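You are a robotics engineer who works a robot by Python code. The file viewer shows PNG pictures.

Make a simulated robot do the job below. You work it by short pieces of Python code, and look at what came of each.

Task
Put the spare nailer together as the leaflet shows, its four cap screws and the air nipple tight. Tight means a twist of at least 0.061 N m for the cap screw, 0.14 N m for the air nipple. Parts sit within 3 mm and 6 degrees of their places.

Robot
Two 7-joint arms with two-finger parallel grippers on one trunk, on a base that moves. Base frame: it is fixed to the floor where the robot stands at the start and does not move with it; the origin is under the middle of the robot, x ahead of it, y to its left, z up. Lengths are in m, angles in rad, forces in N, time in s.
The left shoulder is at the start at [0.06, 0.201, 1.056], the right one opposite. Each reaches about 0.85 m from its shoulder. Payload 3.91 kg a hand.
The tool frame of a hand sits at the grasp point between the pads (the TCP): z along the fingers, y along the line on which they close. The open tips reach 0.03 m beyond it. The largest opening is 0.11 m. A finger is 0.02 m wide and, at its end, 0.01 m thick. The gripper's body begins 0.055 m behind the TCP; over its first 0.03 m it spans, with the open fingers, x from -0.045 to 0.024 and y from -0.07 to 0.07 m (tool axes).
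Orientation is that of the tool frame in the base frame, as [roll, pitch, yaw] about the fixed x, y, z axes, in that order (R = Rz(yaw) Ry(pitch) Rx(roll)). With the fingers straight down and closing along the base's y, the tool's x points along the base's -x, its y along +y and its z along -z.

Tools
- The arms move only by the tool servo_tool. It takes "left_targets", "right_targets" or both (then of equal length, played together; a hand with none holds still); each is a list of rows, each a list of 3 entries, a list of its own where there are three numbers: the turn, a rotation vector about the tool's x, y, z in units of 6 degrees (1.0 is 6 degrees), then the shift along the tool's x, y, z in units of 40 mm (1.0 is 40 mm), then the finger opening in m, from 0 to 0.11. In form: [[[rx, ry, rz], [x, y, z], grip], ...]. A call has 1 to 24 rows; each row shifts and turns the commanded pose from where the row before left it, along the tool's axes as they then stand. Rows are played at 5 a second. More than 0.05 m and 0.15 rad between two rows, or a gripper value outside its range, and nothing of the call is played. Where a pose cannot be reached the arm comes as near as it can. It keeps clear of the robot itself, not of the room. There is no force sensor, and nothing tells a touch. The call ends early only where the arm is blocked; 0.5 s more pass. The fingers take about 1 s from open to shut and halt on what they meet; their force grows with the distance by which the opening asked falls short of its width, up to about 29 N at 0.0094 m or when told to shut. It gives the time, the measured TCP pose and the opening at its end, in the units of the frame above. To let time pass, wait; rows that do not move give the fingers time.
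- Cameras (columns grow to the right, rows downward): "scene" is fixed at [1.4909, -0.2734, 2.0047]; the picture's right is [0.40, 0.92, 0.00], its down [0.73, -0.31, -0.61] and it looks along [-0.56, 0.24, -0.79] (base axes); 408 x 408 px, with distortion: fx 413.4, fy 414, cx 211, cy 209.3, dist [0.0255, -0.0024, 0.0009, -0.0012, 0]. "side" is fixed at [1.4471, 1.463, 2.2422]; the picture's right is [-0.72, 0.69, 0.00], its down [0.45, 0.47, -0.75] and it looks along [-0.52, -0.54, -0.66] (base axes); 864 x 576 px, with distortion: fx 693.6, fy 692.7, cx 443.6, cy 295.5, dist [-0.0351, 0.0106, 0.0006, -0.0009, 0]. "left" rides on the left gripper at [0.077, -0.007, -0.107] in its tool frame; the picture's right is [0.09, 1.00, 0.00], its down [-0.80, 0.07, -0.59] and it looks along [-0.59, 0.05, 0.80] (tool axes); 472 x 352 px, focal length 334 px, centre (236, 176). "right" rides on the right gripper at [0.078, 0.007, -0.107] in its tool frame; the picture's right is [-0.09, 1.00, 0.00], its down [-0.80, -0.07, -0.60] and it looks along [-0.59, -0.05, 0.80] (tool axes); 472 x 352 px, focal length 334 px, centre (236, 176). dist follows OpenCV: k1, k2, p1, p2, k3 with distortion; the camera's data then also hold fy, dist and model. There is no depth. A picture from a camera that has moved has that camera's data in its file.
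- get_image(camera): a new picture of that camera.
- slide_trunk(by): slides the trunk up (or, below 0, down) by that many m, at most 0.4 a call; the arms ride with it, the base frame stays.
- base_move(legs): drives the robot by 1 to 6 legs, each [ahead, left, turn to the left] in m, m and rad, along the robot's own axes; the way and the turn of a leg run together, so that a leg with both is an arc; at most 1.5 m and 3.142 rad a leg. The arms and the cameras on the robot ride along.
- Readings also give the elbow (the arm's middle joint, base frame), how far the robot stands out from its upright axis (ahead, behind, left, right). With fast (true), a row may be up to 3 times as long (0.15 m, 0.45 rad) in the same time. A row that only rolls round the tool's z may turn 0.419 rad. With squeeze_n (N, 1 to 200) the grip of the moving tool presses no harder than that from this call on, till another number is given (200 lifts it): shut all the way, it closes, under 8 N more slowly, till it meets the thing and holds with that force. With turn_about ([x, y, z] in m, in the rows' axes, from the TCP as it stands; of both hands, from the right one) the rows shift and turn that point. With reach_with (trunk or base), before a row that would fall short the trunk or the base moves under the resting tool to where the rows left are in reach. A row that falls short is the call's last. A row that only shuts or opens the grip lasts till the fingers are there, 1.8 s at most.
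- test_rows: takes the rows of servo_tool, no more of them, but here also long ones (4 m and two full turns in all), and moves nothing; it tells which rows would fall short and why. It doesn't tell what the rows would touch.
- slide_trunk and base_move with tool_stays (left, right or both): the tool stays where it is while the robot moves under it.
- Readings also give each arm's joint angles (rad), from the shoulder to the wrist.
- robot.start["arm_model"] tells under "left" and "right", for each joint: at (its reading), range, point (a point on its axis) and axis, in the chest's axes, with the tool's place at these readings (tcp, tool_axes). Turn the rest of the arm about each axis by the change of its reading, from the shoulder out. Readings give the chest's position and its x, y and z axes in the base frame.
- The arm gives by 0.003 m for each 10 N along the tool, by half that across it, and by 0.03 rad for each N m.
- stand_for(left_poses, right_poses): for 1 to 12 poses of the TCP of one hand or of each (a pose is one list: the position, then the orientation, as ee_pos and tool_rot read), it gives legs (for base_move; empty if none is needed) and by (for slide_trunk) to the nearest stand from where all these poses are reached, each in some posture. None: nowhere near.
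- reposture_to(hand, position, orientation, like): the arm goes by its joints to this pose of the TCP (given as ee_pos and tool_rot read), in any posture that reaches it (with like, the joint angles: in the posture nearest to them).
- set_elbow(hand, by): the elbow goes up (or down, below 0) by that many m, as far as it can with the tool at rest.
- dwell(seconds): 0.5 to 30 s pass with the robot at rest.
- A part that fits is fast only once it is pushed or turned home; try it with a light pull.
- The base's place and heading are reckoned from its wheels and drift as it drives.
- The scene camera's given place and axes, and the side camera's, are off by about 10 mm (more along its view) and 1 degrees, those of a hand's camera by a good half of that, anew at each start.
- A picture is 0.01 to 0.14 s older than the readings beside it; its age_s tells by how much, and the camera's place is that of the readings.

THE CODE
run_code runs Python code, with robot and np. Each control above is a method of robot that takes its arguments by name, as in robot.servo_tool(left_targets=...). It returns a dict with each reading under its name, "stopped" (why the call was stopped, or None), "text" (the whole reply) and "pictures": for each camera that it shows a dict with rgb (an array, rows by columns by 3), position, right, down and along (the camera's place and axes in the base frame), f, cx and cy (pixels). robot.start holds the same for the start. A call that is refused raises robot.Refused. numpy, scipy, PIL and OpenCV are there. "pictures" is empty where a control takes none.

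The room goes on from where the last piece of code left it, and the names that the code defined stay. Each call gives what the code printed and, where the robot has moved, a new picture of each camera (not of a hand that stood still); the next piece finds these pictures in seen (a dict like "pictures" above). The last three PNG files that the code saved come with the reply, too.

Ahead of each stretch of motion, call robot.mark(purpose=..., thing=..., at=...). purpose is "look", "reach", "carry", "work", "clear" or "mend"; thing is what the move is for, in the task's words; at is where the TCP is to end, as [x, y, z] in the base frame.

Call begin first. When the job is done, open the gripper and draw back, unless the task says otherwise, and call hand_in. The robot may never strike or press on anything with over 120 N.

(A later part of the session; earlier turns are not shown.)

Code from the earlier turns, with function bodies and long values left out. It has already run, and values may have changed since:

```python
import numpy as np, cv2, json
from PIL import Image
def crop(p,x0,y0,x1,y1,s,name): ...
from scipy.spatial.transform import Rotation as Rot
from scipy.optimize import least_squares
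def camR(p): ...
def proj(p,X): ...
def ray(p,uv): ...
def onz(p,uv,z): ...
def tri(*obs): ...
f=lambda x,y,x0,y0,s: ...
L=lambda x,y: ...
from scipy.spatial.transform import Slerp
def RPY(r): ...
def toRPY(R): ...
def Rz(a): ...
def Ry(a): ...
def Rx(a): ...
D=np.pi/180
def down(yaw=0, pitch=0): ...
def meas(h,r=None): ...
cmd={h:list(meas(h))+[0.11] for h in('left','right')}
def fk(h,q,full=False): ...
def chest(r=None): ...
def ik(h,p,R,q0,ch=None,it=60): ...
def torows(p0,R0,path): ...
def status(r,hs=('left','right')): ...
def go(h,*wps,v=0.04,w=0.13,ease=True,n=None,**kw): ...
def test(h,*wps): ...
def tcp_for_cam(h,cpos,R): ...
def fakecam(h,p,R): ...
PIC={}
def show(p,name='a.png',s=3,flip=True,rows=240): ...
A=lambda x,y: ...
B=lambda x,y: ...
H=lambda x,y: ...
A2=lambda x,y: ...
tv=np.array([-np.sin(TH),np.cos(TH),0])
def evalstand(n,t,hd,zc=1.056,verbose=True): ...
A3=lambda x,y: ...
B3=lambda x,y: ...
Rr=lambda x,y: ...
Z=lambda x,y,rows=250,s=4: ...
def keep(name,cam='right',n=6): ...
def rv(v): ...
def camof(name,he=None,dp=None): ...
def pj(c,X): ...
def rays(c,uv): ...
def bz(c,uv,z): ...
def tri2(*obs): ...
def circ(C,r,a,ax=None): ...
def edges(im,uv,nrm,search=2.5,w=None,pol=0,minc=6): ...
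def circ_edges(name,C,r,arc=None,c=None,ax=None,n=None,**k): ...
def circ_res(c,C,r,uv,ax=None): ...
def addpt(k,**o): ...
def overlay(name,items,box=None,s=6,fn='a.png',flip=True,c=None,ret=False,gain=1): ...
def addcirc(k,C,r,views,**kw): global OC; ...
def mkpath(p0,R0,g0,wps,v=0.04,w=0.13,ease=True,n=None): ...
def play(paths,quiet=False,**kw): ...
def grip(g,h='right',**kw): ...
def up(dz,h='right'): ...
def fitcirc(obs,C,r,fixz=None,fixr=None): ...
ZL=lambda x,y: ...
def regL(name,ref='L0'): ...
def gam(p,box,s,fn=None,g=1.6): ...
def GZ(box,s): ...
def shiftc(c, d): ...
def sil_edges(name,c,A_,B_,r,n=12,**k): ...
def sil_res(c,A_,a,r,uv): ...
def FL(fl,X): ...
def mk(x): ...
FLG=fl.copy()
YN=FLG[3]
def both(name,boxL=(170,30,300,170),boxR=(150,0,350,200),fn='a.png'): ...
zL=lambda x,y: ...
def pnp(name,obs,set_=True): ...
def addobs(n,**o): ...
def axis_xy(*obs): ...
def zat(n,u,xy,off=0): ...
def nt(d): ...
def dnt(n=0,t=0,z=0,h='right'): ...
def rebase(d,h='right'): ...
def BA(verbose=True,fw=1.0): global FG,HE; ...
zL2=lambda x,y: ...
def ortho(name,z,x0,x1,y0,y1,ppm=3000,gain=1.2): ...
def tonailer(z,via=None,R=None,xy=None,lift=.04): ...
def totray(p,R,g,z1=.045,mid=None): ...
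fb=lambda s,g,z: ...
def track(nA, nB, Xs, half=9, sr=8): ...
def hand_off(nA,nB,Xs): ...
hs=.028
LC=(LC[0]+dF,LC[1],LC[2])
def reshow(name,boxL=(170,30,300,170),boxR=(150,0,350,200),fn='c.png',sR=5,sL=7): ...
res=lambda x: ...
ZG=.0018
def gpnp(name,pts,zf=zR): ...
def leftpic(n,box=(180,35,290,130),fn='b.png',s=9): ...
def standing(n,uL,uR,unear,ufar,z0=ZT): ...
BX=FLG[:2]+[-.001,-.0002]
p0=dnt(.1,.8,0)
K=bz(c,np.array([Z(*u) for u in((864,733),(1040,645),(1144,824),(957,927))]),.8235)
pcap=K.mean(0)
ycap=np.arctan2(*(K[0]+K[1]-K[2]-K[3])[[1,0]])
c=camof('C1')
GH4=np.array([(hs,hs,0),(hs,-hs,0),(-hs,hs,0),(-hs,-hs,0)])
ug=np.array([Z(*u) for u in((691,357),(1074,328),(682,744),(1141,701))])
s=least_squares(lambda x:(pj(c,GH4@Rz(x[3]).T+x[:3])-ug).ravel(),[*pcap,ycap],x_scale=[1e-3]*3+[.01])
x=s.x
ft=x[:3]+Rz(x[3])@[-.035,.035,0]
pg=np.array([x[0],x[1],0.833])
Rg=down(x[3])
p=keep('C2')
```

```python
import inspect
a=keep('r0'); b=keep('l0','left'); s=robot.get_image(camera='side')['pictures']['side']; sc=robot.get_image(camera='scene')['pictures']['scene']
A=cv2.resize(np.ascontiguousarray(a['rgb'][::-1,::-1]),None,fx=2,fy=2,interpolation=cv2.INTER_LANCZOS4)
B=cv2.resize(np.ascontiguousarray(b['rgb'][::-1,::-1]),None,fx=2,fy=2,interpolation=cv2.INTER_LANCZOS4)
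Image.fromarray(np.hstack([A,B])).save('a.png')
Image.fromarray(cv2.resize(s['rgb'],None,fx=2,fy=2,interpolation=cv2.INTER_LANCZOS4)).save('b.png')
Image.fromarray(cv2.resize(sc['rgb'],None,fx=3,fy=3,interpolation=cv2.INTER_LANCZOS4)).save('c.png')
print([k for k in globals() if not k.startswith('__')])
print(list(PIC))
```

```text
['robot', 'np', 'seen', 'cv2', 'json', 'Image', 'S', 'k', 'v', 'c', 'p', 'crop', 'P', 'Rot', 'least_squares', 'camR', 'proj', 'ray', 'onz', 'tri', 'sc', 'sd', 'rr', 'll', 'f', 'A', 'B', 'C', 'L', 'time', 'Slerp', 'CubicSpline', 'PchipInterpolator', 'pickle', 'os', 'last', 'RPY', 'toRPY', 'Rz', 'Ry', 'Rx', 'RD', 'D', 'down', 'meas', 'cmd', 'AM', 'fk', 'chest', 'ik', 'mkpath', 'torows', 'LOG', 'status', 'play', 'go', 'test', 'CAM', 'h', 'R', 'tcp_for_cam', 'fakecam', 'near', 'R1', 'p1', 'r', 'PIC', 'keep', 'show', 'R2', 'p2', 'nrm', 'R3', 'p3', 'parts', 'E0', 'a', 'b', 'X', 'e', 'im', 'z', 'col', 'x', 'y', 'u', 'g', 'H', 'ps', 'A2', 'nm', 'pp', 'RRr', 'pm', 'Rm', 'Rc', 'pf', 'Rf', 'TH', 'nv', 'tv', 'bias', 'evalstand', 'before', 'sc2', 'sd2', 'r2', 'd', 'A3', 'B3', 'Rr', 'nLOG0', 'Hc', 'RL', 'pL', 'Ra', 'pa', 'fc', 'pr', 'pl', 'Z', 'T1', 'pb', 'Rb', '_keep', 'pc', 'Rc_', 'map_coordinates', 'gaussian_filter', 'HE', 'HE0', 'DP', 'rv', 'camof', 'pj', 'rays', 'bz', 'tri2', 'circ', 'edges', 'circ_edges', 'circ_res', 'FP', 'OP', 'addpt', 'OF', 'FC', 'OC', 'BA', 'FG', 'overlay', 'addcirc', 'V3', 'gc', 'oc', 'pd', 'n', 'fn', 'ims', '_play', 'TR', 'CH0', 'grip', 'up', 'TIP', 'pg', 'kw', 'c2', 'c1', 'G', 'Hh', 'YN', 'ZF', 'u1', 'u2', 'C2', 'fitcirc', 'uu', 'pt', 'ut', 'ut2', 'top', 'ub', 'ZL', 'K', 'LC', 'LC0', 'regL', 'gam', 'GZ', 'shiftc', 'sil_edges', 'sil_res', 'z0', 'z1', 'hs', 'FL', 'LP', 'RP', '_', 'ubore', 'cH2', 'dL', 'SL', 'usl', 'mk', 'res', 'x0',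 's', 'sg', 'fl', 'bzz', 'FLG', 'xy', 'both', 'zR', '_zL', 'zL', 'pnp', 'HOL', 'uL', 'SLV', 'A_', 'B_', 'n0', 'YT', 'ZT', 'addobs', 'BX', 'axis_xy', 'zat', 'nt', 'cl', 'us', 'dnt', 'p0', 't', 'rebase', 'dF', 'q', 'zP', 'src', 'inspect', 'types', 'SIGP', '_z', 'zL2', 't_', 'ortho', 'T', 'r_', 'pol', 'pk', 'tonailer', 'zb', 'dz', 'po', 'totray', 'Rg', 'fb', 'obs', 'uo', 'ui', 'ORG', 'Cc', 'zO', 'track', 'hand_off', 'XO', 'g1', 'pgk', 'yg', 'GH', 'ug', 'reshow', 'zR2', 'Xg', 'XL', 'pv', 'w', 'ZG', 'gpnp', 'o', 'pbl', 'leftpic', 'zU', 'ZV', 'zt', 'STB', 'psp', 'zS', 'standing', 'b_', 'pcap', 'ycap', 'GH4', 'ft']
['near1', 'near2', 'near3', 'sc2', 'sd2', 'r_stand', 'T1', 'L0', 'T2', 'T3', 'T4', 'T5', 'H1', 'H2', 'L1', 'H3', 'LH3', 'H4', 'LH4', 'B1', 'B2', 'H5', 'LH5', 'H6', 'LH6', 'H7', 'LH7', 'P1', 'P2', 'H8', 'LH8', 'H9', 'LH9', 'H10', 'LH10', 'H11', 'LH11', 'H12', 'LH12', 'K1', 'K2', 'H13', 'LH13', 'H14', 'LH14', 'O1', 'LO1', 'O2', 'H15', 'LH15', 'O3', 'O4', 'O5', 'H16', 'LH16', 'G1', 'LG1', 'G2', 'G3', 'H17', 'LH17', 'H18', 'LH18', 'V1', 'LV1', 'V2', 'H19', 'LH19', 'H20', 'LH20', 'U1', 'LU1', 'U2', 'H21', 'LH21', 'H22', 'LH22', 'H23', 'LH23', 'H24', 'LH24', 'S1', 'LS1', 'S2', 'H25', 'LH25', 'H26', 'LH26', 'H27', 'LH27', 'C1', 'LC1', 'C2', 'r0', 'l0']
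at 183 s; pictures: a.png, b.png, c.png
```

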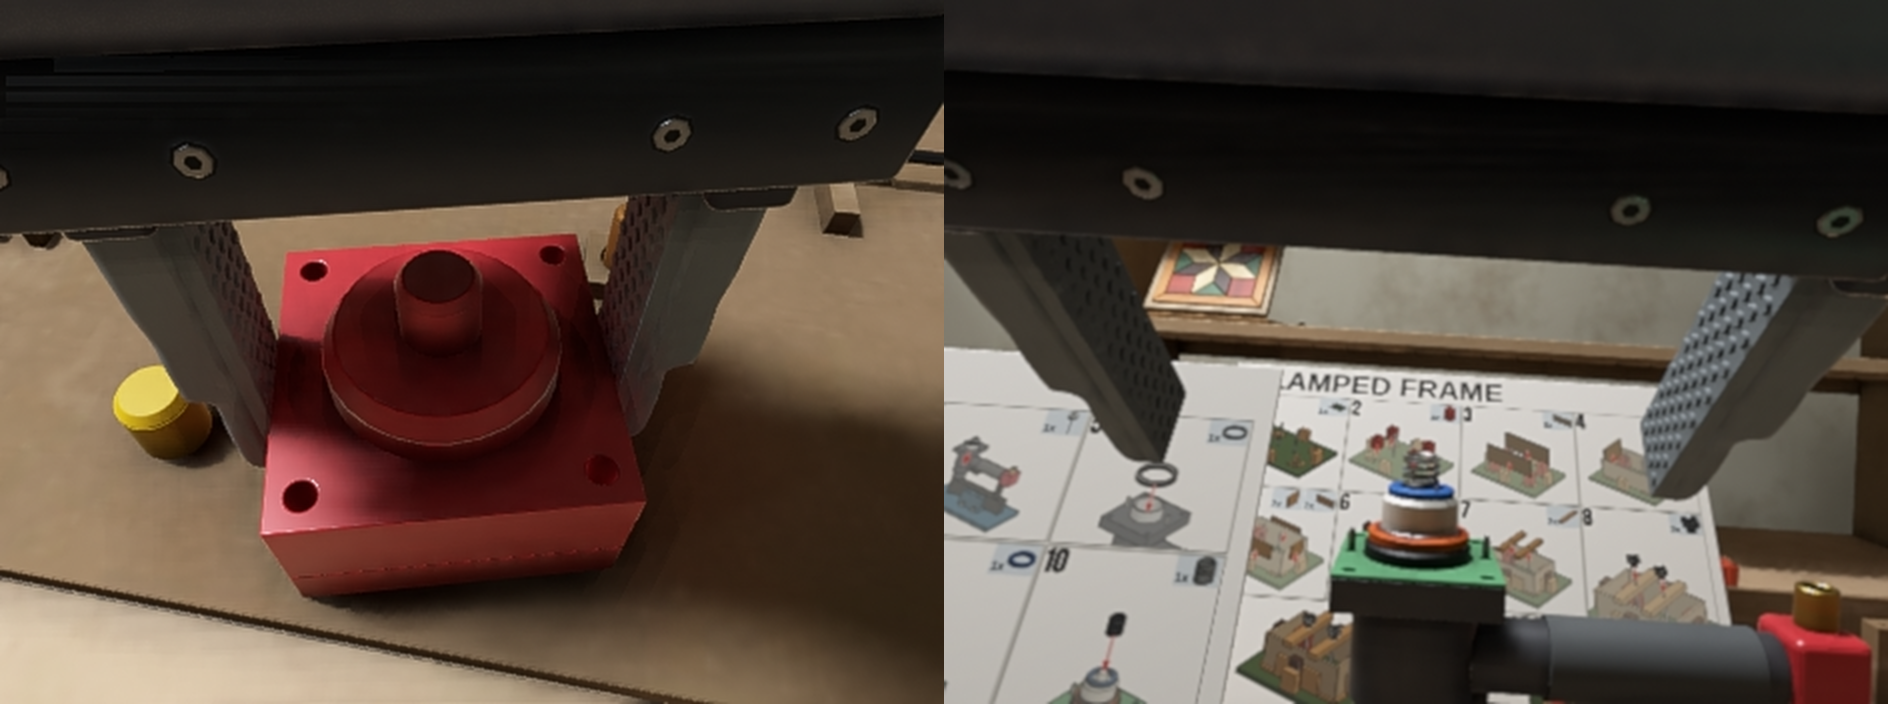

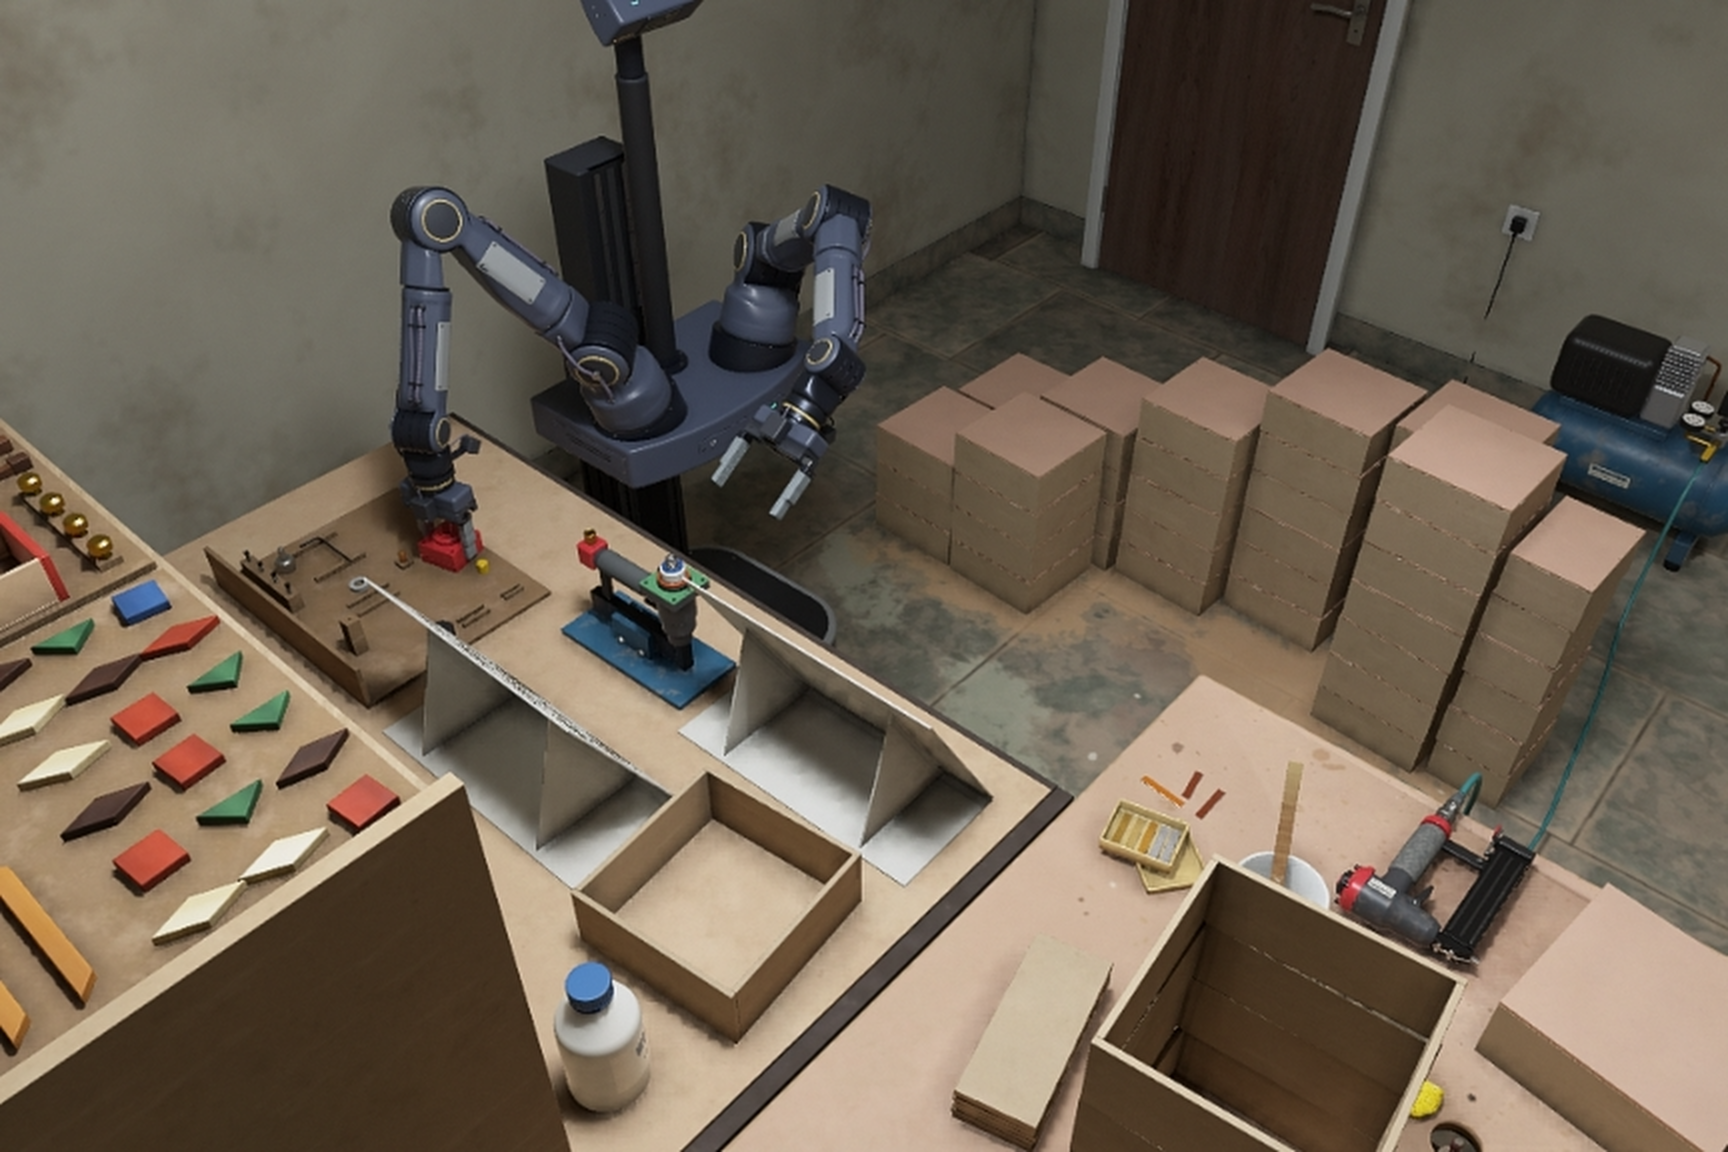

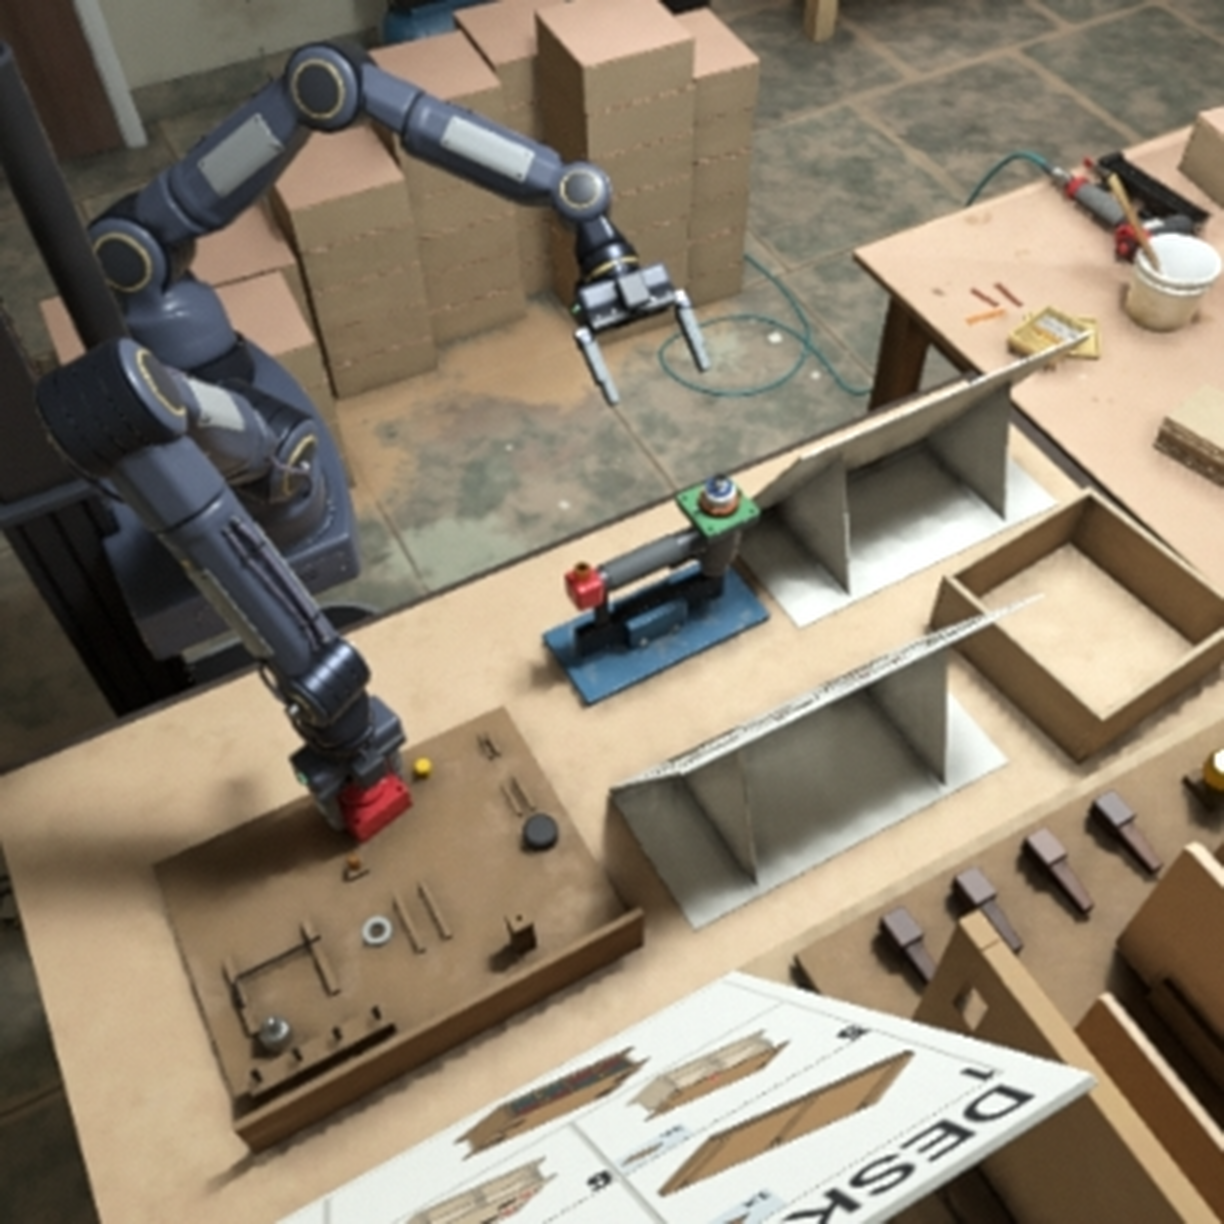

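```python
robot.mark(purpose='carry',thing='red cap',at=[0.6325,0.188,1.009])
p=cmd['right'][0];R0=cmd['right'][1]
Rt=Rot.from_rotvec(tv*24*D).as_matrix()@down(YN)
sl=Slerp([0,1],Rot.from_matrix([R0,Rt]))
W=[(p+[0,0,.045],None),([0.733,-0.205,0.975],sl(.3).as_matrix()),([0.695,-0.02,1.085],sl(.72).as_matrix()),([0.652,0.145,1.108],Rt)]
test('right',*W)
r=go('right',*W,v=[.02,.045,.045,.04])
b=keep('LH28','left',10);a=keep('H28')
gam(b,(100,60,300,220),7,'a.png',g=2.0)
show(a,'b.png',3,rows=250)
```

```text
every row is in reach
right cmd [0.652 0.145 1.108] err [ 0.8  1.  -1.6] [ 0.13 -0.11 -0.27] fk [-0.3 -1.2  0.9] [ 0.16 -0.19 -0.28] gap 0.0699 q [ 0.16  0.62 -0.93  0.89  0.55  1.86 -0.85] ch 1.0565 t 187.0
at 187 s; pictures: scene, right, side, a.png, b.png
```

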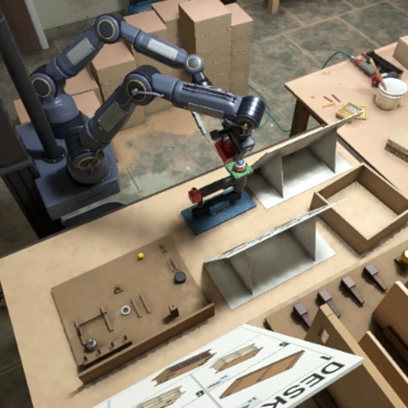

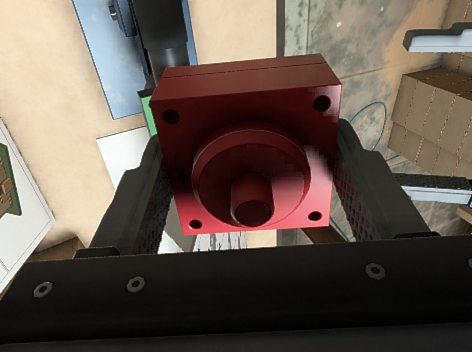

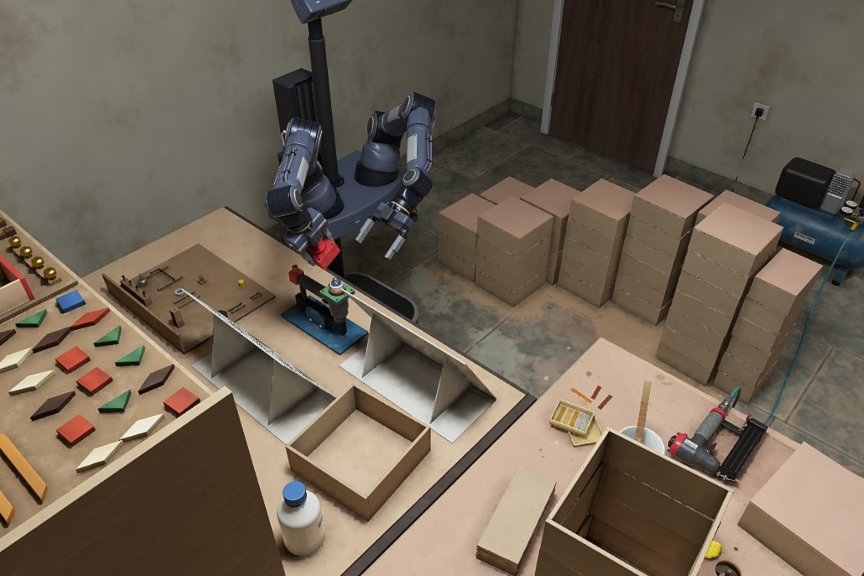

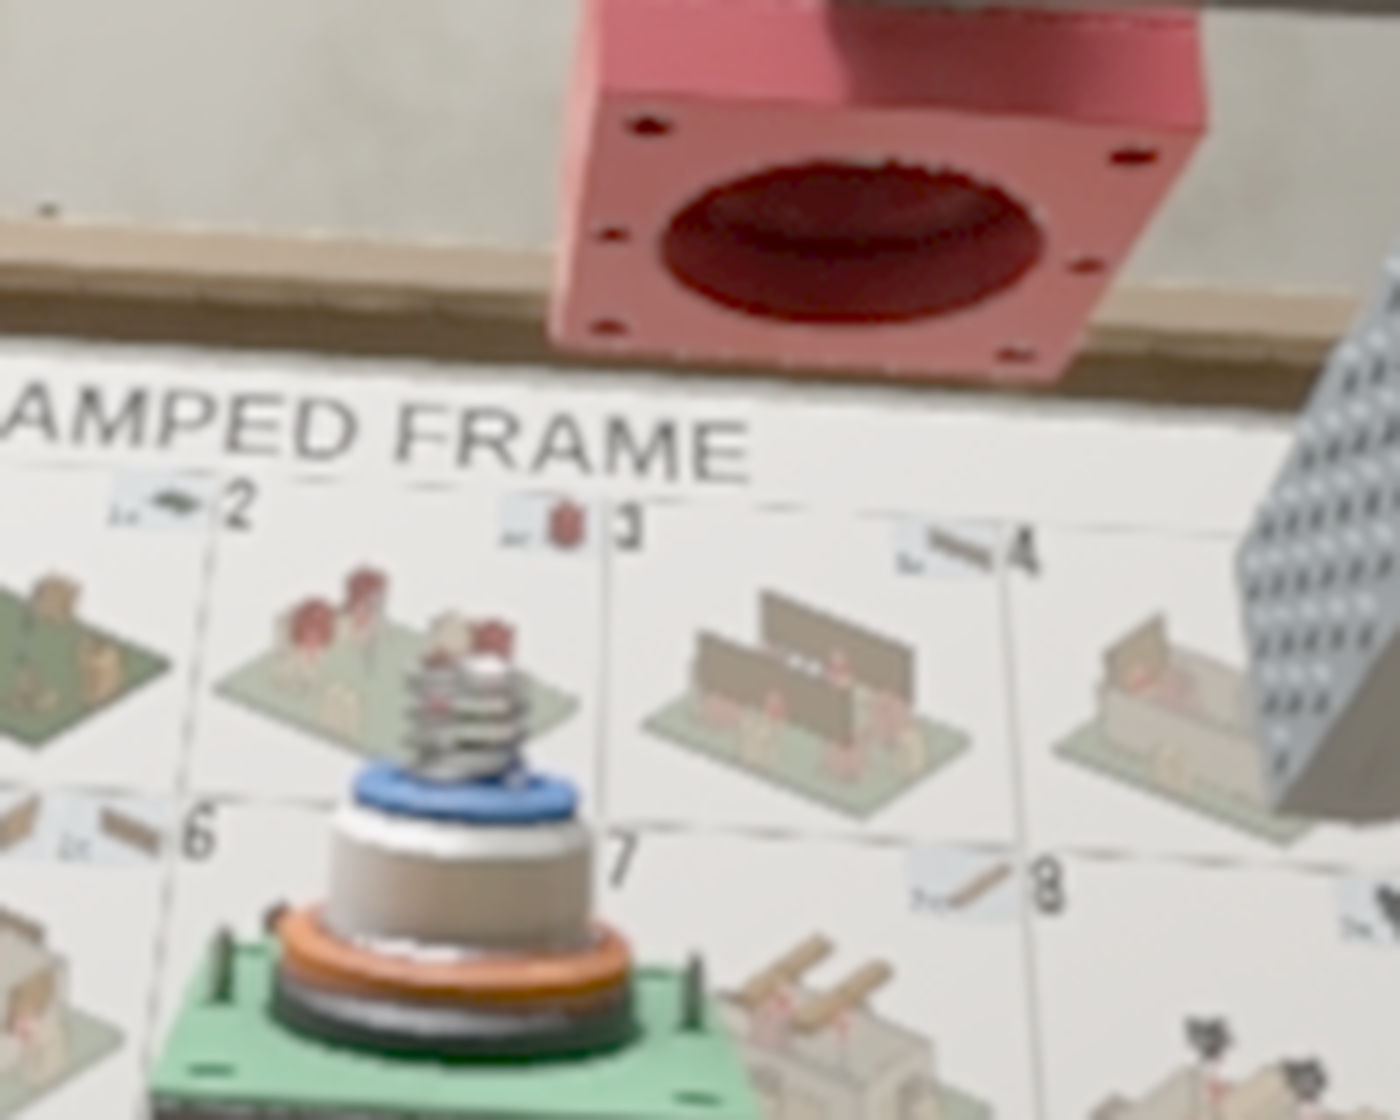

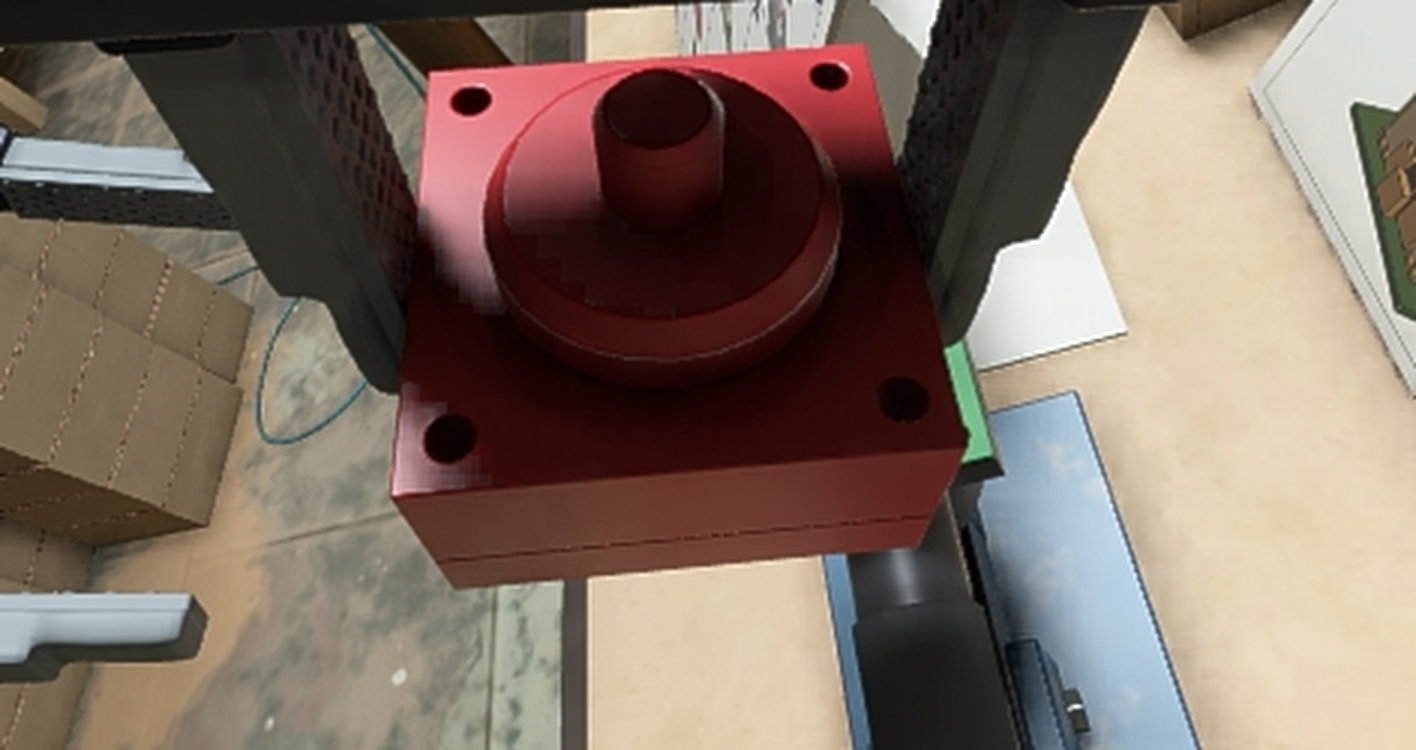

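```python
def Zs(s,rows=250): return lambda x,y: np.array([472-(x+.5)/s-.5,rows-(y+.5)/s-.5])
z3=Zs(3)
c=camof('H28');pc_,Rc_=PIC['H28']['cmd'][:2]
Rrel0=down(YN).T@Rz(YN-np.pi/2)  # cap frame in tool frame nominal
def capm(x):
    hs_,hw,hh=x[6:9]
    P=np.array([(-hs_,hs_,0),(hs_,hs_,0),(-hs_,-hs_,0),(hs_,-hs_,0),(-hw,hw,0),(hw,hw,0),(-hw,-hw,0),(hw,-hw,0),(-hw,-hw,-hh),(hw,-hw,-hh)])
    Q=P@rv(x[3:6]).T+x[:3]
    return pc_+(Q@Rrel0.T)@Rc_.T
U=np.array([z3(*u) for u in [(471,100),(829,76),(450,438),(903,399),(430,72),(864,44),(392,496),(967,446),(455,589),(920,546)]])
s=least_squares(lambda x:np.r_[(pj(c,capm(x))-U).ravel()/.3,(x[7]-.035)/1e-5],[0,0,-.007,0,0,0,.028,.035,.037],x_scale=1e-3)
print(np.round(s.x[:3]*1e3,2),np.round(s.x[3:6]/D,2),s.x[6:]*1e3,np.round(s.fun*.3,1))
CAPX=s.x
# left view of underside
zl=GZ((100,60,300,220),7)
b=PIC['LH28'];b['lc']=shiftc(LC,regL('LH28')[0])
hh=CAPX[8]
P=np.array([(-.028,.028,-hh),(-.028,-.028,-hh),(.028,.028,-hh),(.028,-.028,-hh),(0,.03,-hh),(0,-.03,-hh)])
UL=np.array([zl(*u) for u in [(648,124),(1134,157),(606,327),(1015,354),(611,234),(1086,265)]])
Q=P@rv(CAPX[3:6]).T+CAPX[:3];Xw=pc_+(Q@Rrel0.T)@Rc_.T
print(np.round(pj(b['lc'],Xw)-UL,2))
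print(pj(b['lc'],FL(FLG,[(0,.03,ZG),(0,-.03,ZG),(-.028,.028,ZG),(-.028,-.028,ZG)]))-np.array([zl(*u) for u in [(221,1000),(691,1027),(212,1070),(697,1098)]]))
```

```text
[-0.47 -0.22 -6.81] [-0.3  -0.77 -0.35] [28.251  35.     37.5717] [-0.2 -0.3 -0.3 -0.  -0.2 -0.2 -0.  -0.1 -0.3 -0.3  0.   0.2  0.7 -0.1 -0.6  0.4 -0.1  0.1  0.8  0.3 -0. ]
[[-2.14  0.11]
 [-1.5   0.48]
 [-1.87  1.09]
 [-1.35  1.28]
 [-1.78  0.75]
 [-1.29  0.92]]
[[ 0.2647 -0.1538]
 [ 0.7251 -0.5523]
 [-0.2525  0.1537]
 [ 0.3928 -0.2215]]
at 187 s; pictures: none, as the robot has not moved
```

```python
r=go('right',([*BX,1.078],down(YN)),([*BX,1.031],down(YN)),v=[.03,.011])
both('H29',boxL=(170,30,300,170),boxR=(120,20,370,240))
```

```text
right cmd [0.6325 0.1878 1.031 ] err [-0.4  0.9  0.5] [ 0.06 -0.03 -0.17] fk [ 0.9 -0.9  1.9] [ 0.27  0.   -0.33] gap 0.0699 q [-0.14  0.71 -1.07  1.16  0.36  1.34 -0.76] ch 1.0545 t 189.1 
left shift [-0.5503  0.5946]
at 189 s; pictures: scene, right, side
```

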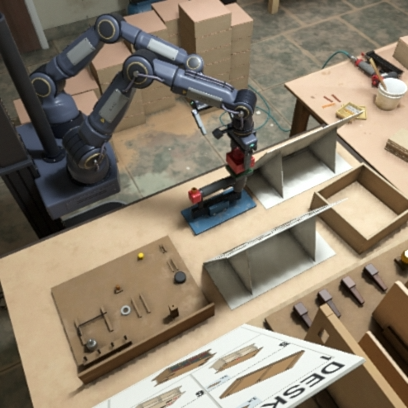

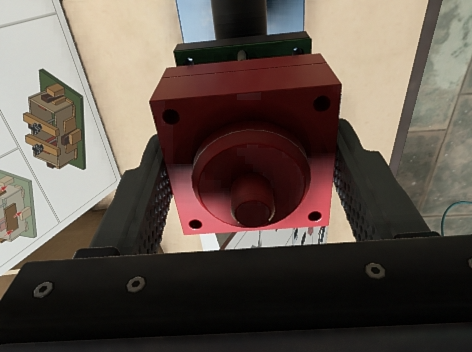

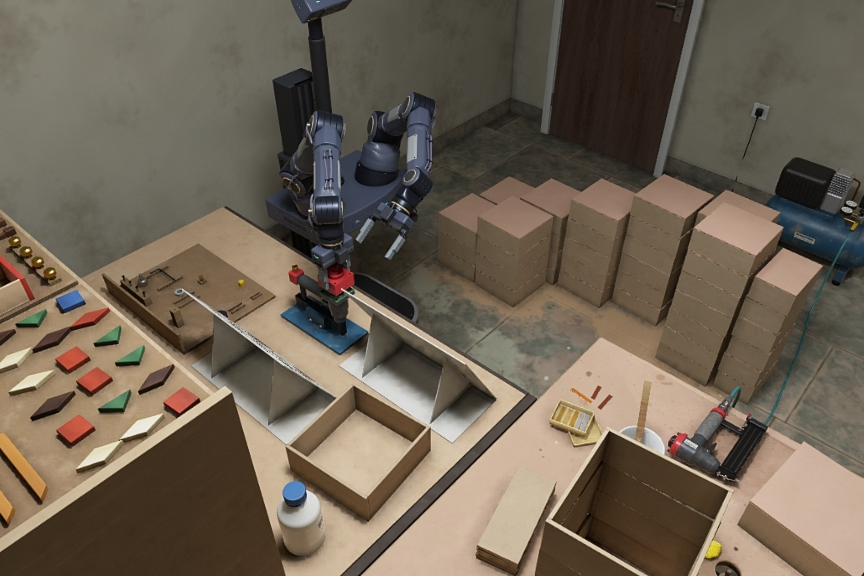

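```python
gam(PIC['H29'],(140,20,350,125),8,'b.png',g=1.9)
gam(PIC['LH29'],(180,40,300,140),11,'c.png',g=1.5)
```

```text
at 189 s; pictures: b.png, c.png
```

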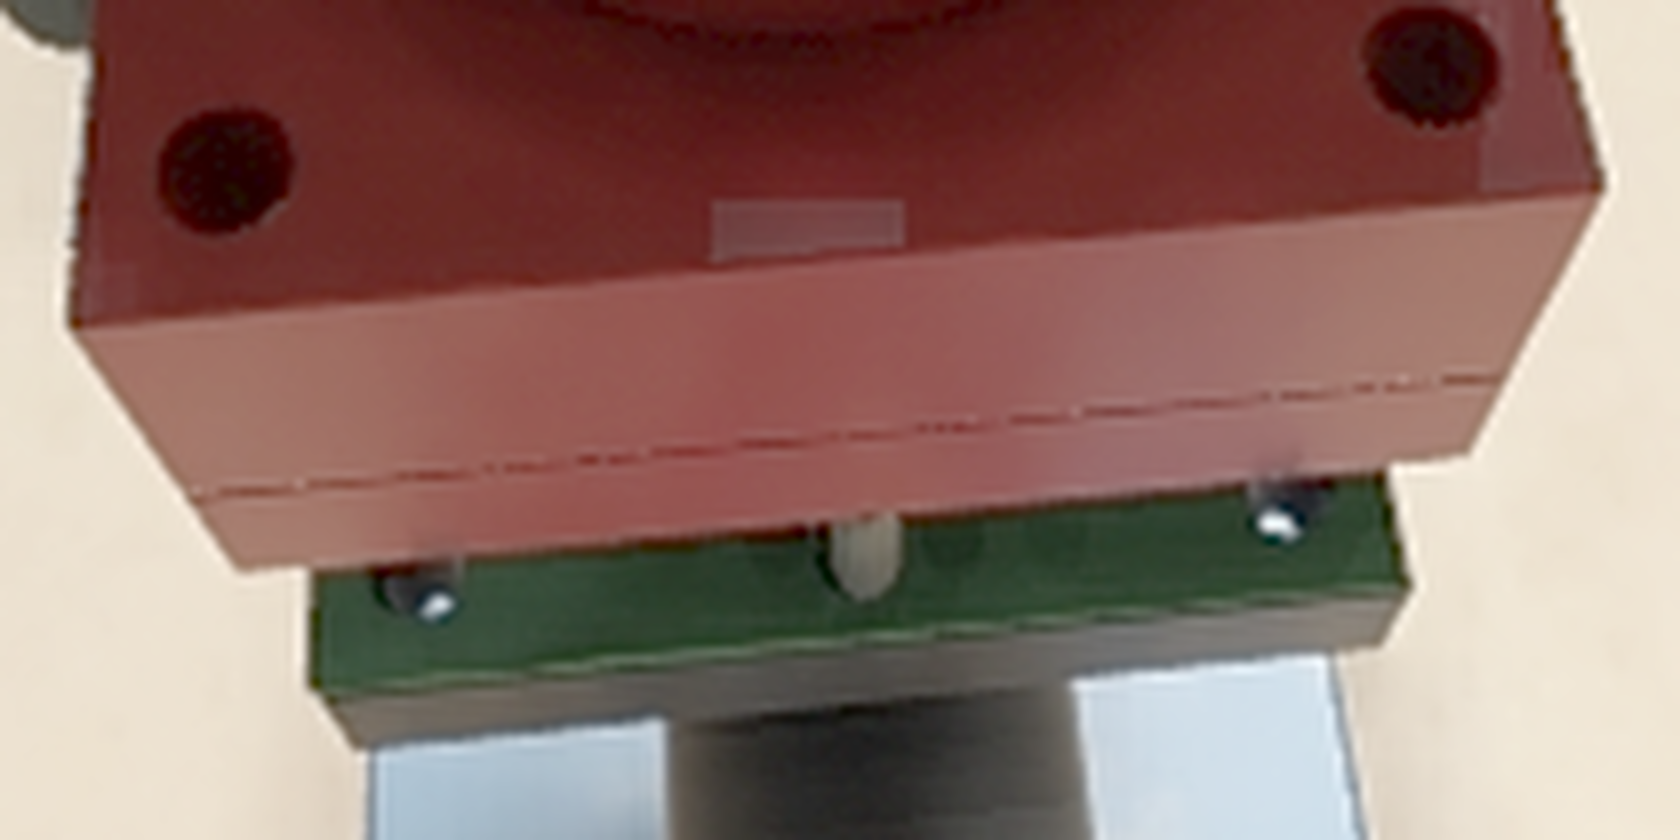

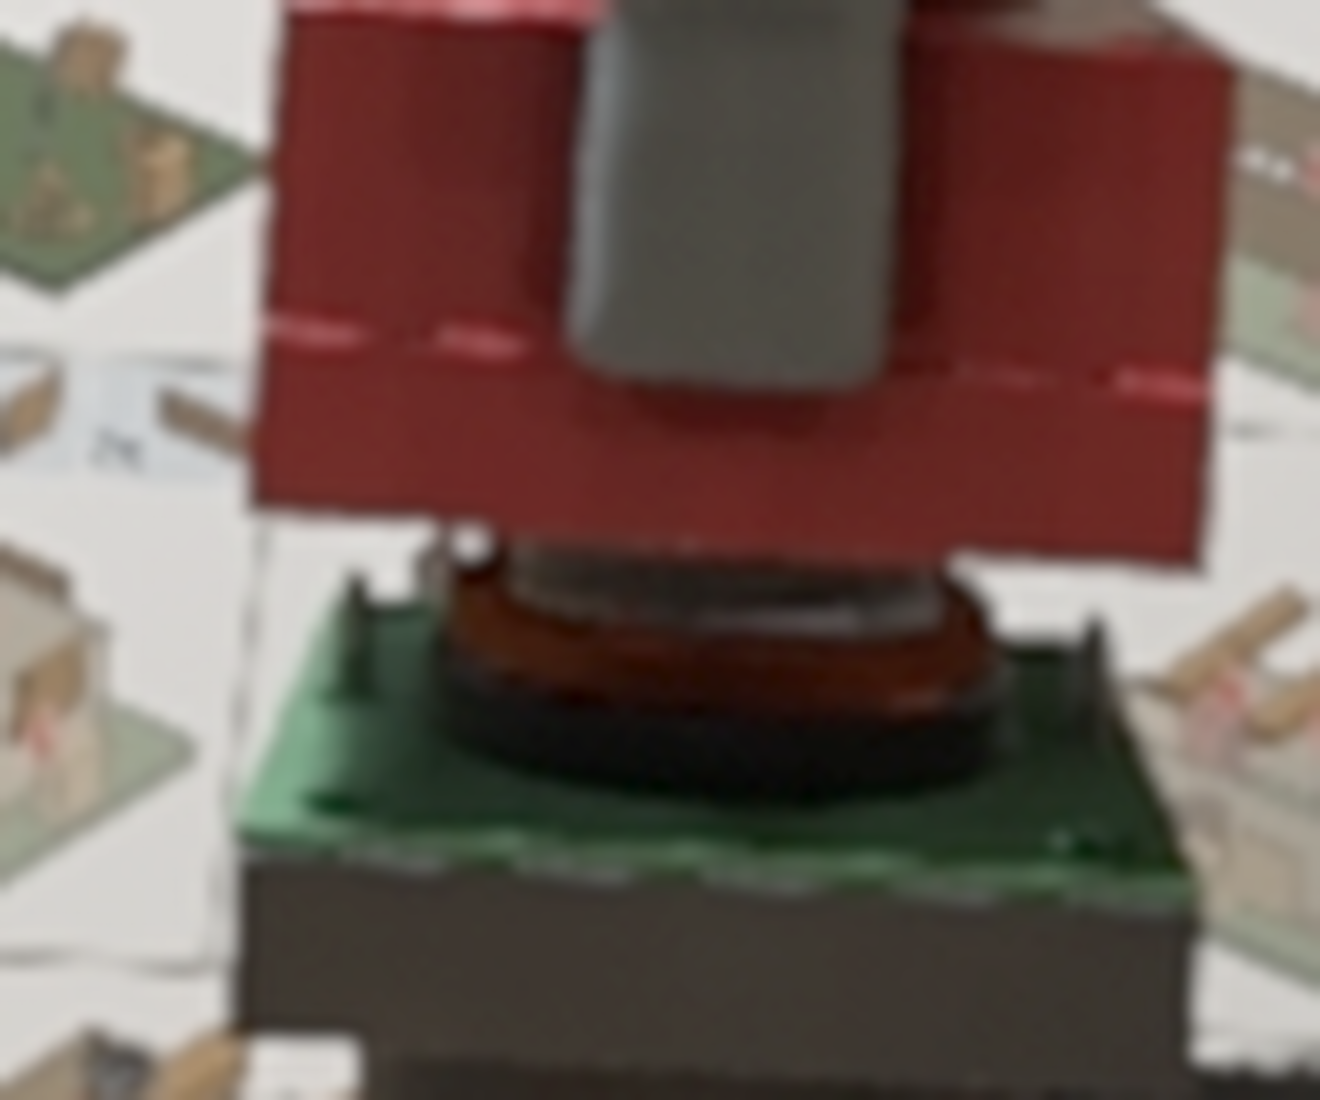

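```python
zr=GZ((140,20,350,125),8);zl=GZ((180,40,300,140),11)
c=camof('H29');cl=camof('LH29')
# flange / gasket corners
obs=[(FL(FLG,(-.035,-.035,ZG)),zr(311,686)),(FL(FLG,(.035,-.035,ZG)),zr(1412,583)),(FL(FLG,(0,-.032,ZG)),zr(864,599))]
for X,u in obs: print(nt(bz(c,u,X[0,2])-FLG[:3]))
d=pnp('H29',obs[:2]);c=camof('H29')
def onplane(c,u,nrm,p0):
    v=rays(c,np.array(u))[0];return c[0]+v*(np.dot(p0-c[0],nrm)/np.dot(v,nrm))
def ntz(X): return np.round(np.r_[(Rz(FLG[3]-np.pi/2).T@(X-FLG[:3]))]*1e3,2)
nN=Rz(FLG[3]-np.pi/2)[:,0];tN=Rz(FLG[3]-np.pi/2)[:,1]
for u in [(251,506),(1203,571),(236,850),(1197,910),(232,1030),(286,10),(1232,66)]: print(u,ntz(onplane(cl,zl(*u),nN,FLG[:3]-.035*nN)))
for u in [(239,572),(1470,453),(72,326),(1605,186)]: print(u,ntz(onplane(c,zr(*u),tN,FLG[:3]-.035*tN)))
```

```text
[-35.15 -36.98]
[ 34.25 -36.33]
[ -0.59 -34.52]
H29 hand offset mm [0.66 1.36 1.46] deg [ 0.01 -0.03  0.12] res [-0.  -0.2 -0.   0.2]
(251, 506) [-35.    35.24  24.42]
(1203, 571) [-35.   -33.69  24.14]
(236, 850) [-35.    34.67  -0.28]
(1197, 910) [-35.   -34.77  -0.18]
(232, 1030) [-35.    34.1  -13.16]
(286, 10) [-35.    35.1   60.26]
(1232, 66) [-35.   -33.53  60.62]
(239, 572) [-34.67 -35.    26.9 ]
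(1470, 453) [ 34.05 -35.    27.54]
(72, 326) [-34.75 -35.    64.27]
(1605, 186) [ 33.34 -35.    64.94]
at 189 s; pictures: none, as the robot has not moved
```

```python
r=go('right',(dnt(.2,-.6,-7),None),(dnt(.2,-.6,-24),None),v=[.004,.004])
both('H30',boxL=(180,40,300,140),boxR=(140,20,350,200))
gam(PIC['LH30'],(180,40,300,140),11,'c.png',g=1.5)
```

```text
right cmd [0.6327 0.1872 1.007 ] err [1.9 1.6 3.3] [-0.01  0.09 -0.29] fk [ 1.2 -0.4  4.6] [ 0.13  0.14 -0.26] gap 0.0699 q [-0.12  0.73 -1.05  1.19  0.37  1.29 -0.78] ch 1.0547 t 190.9 
left shift [-0.4643  0.2587]
at 191 s; pictures: scene, right, side, a.png, c.png
```

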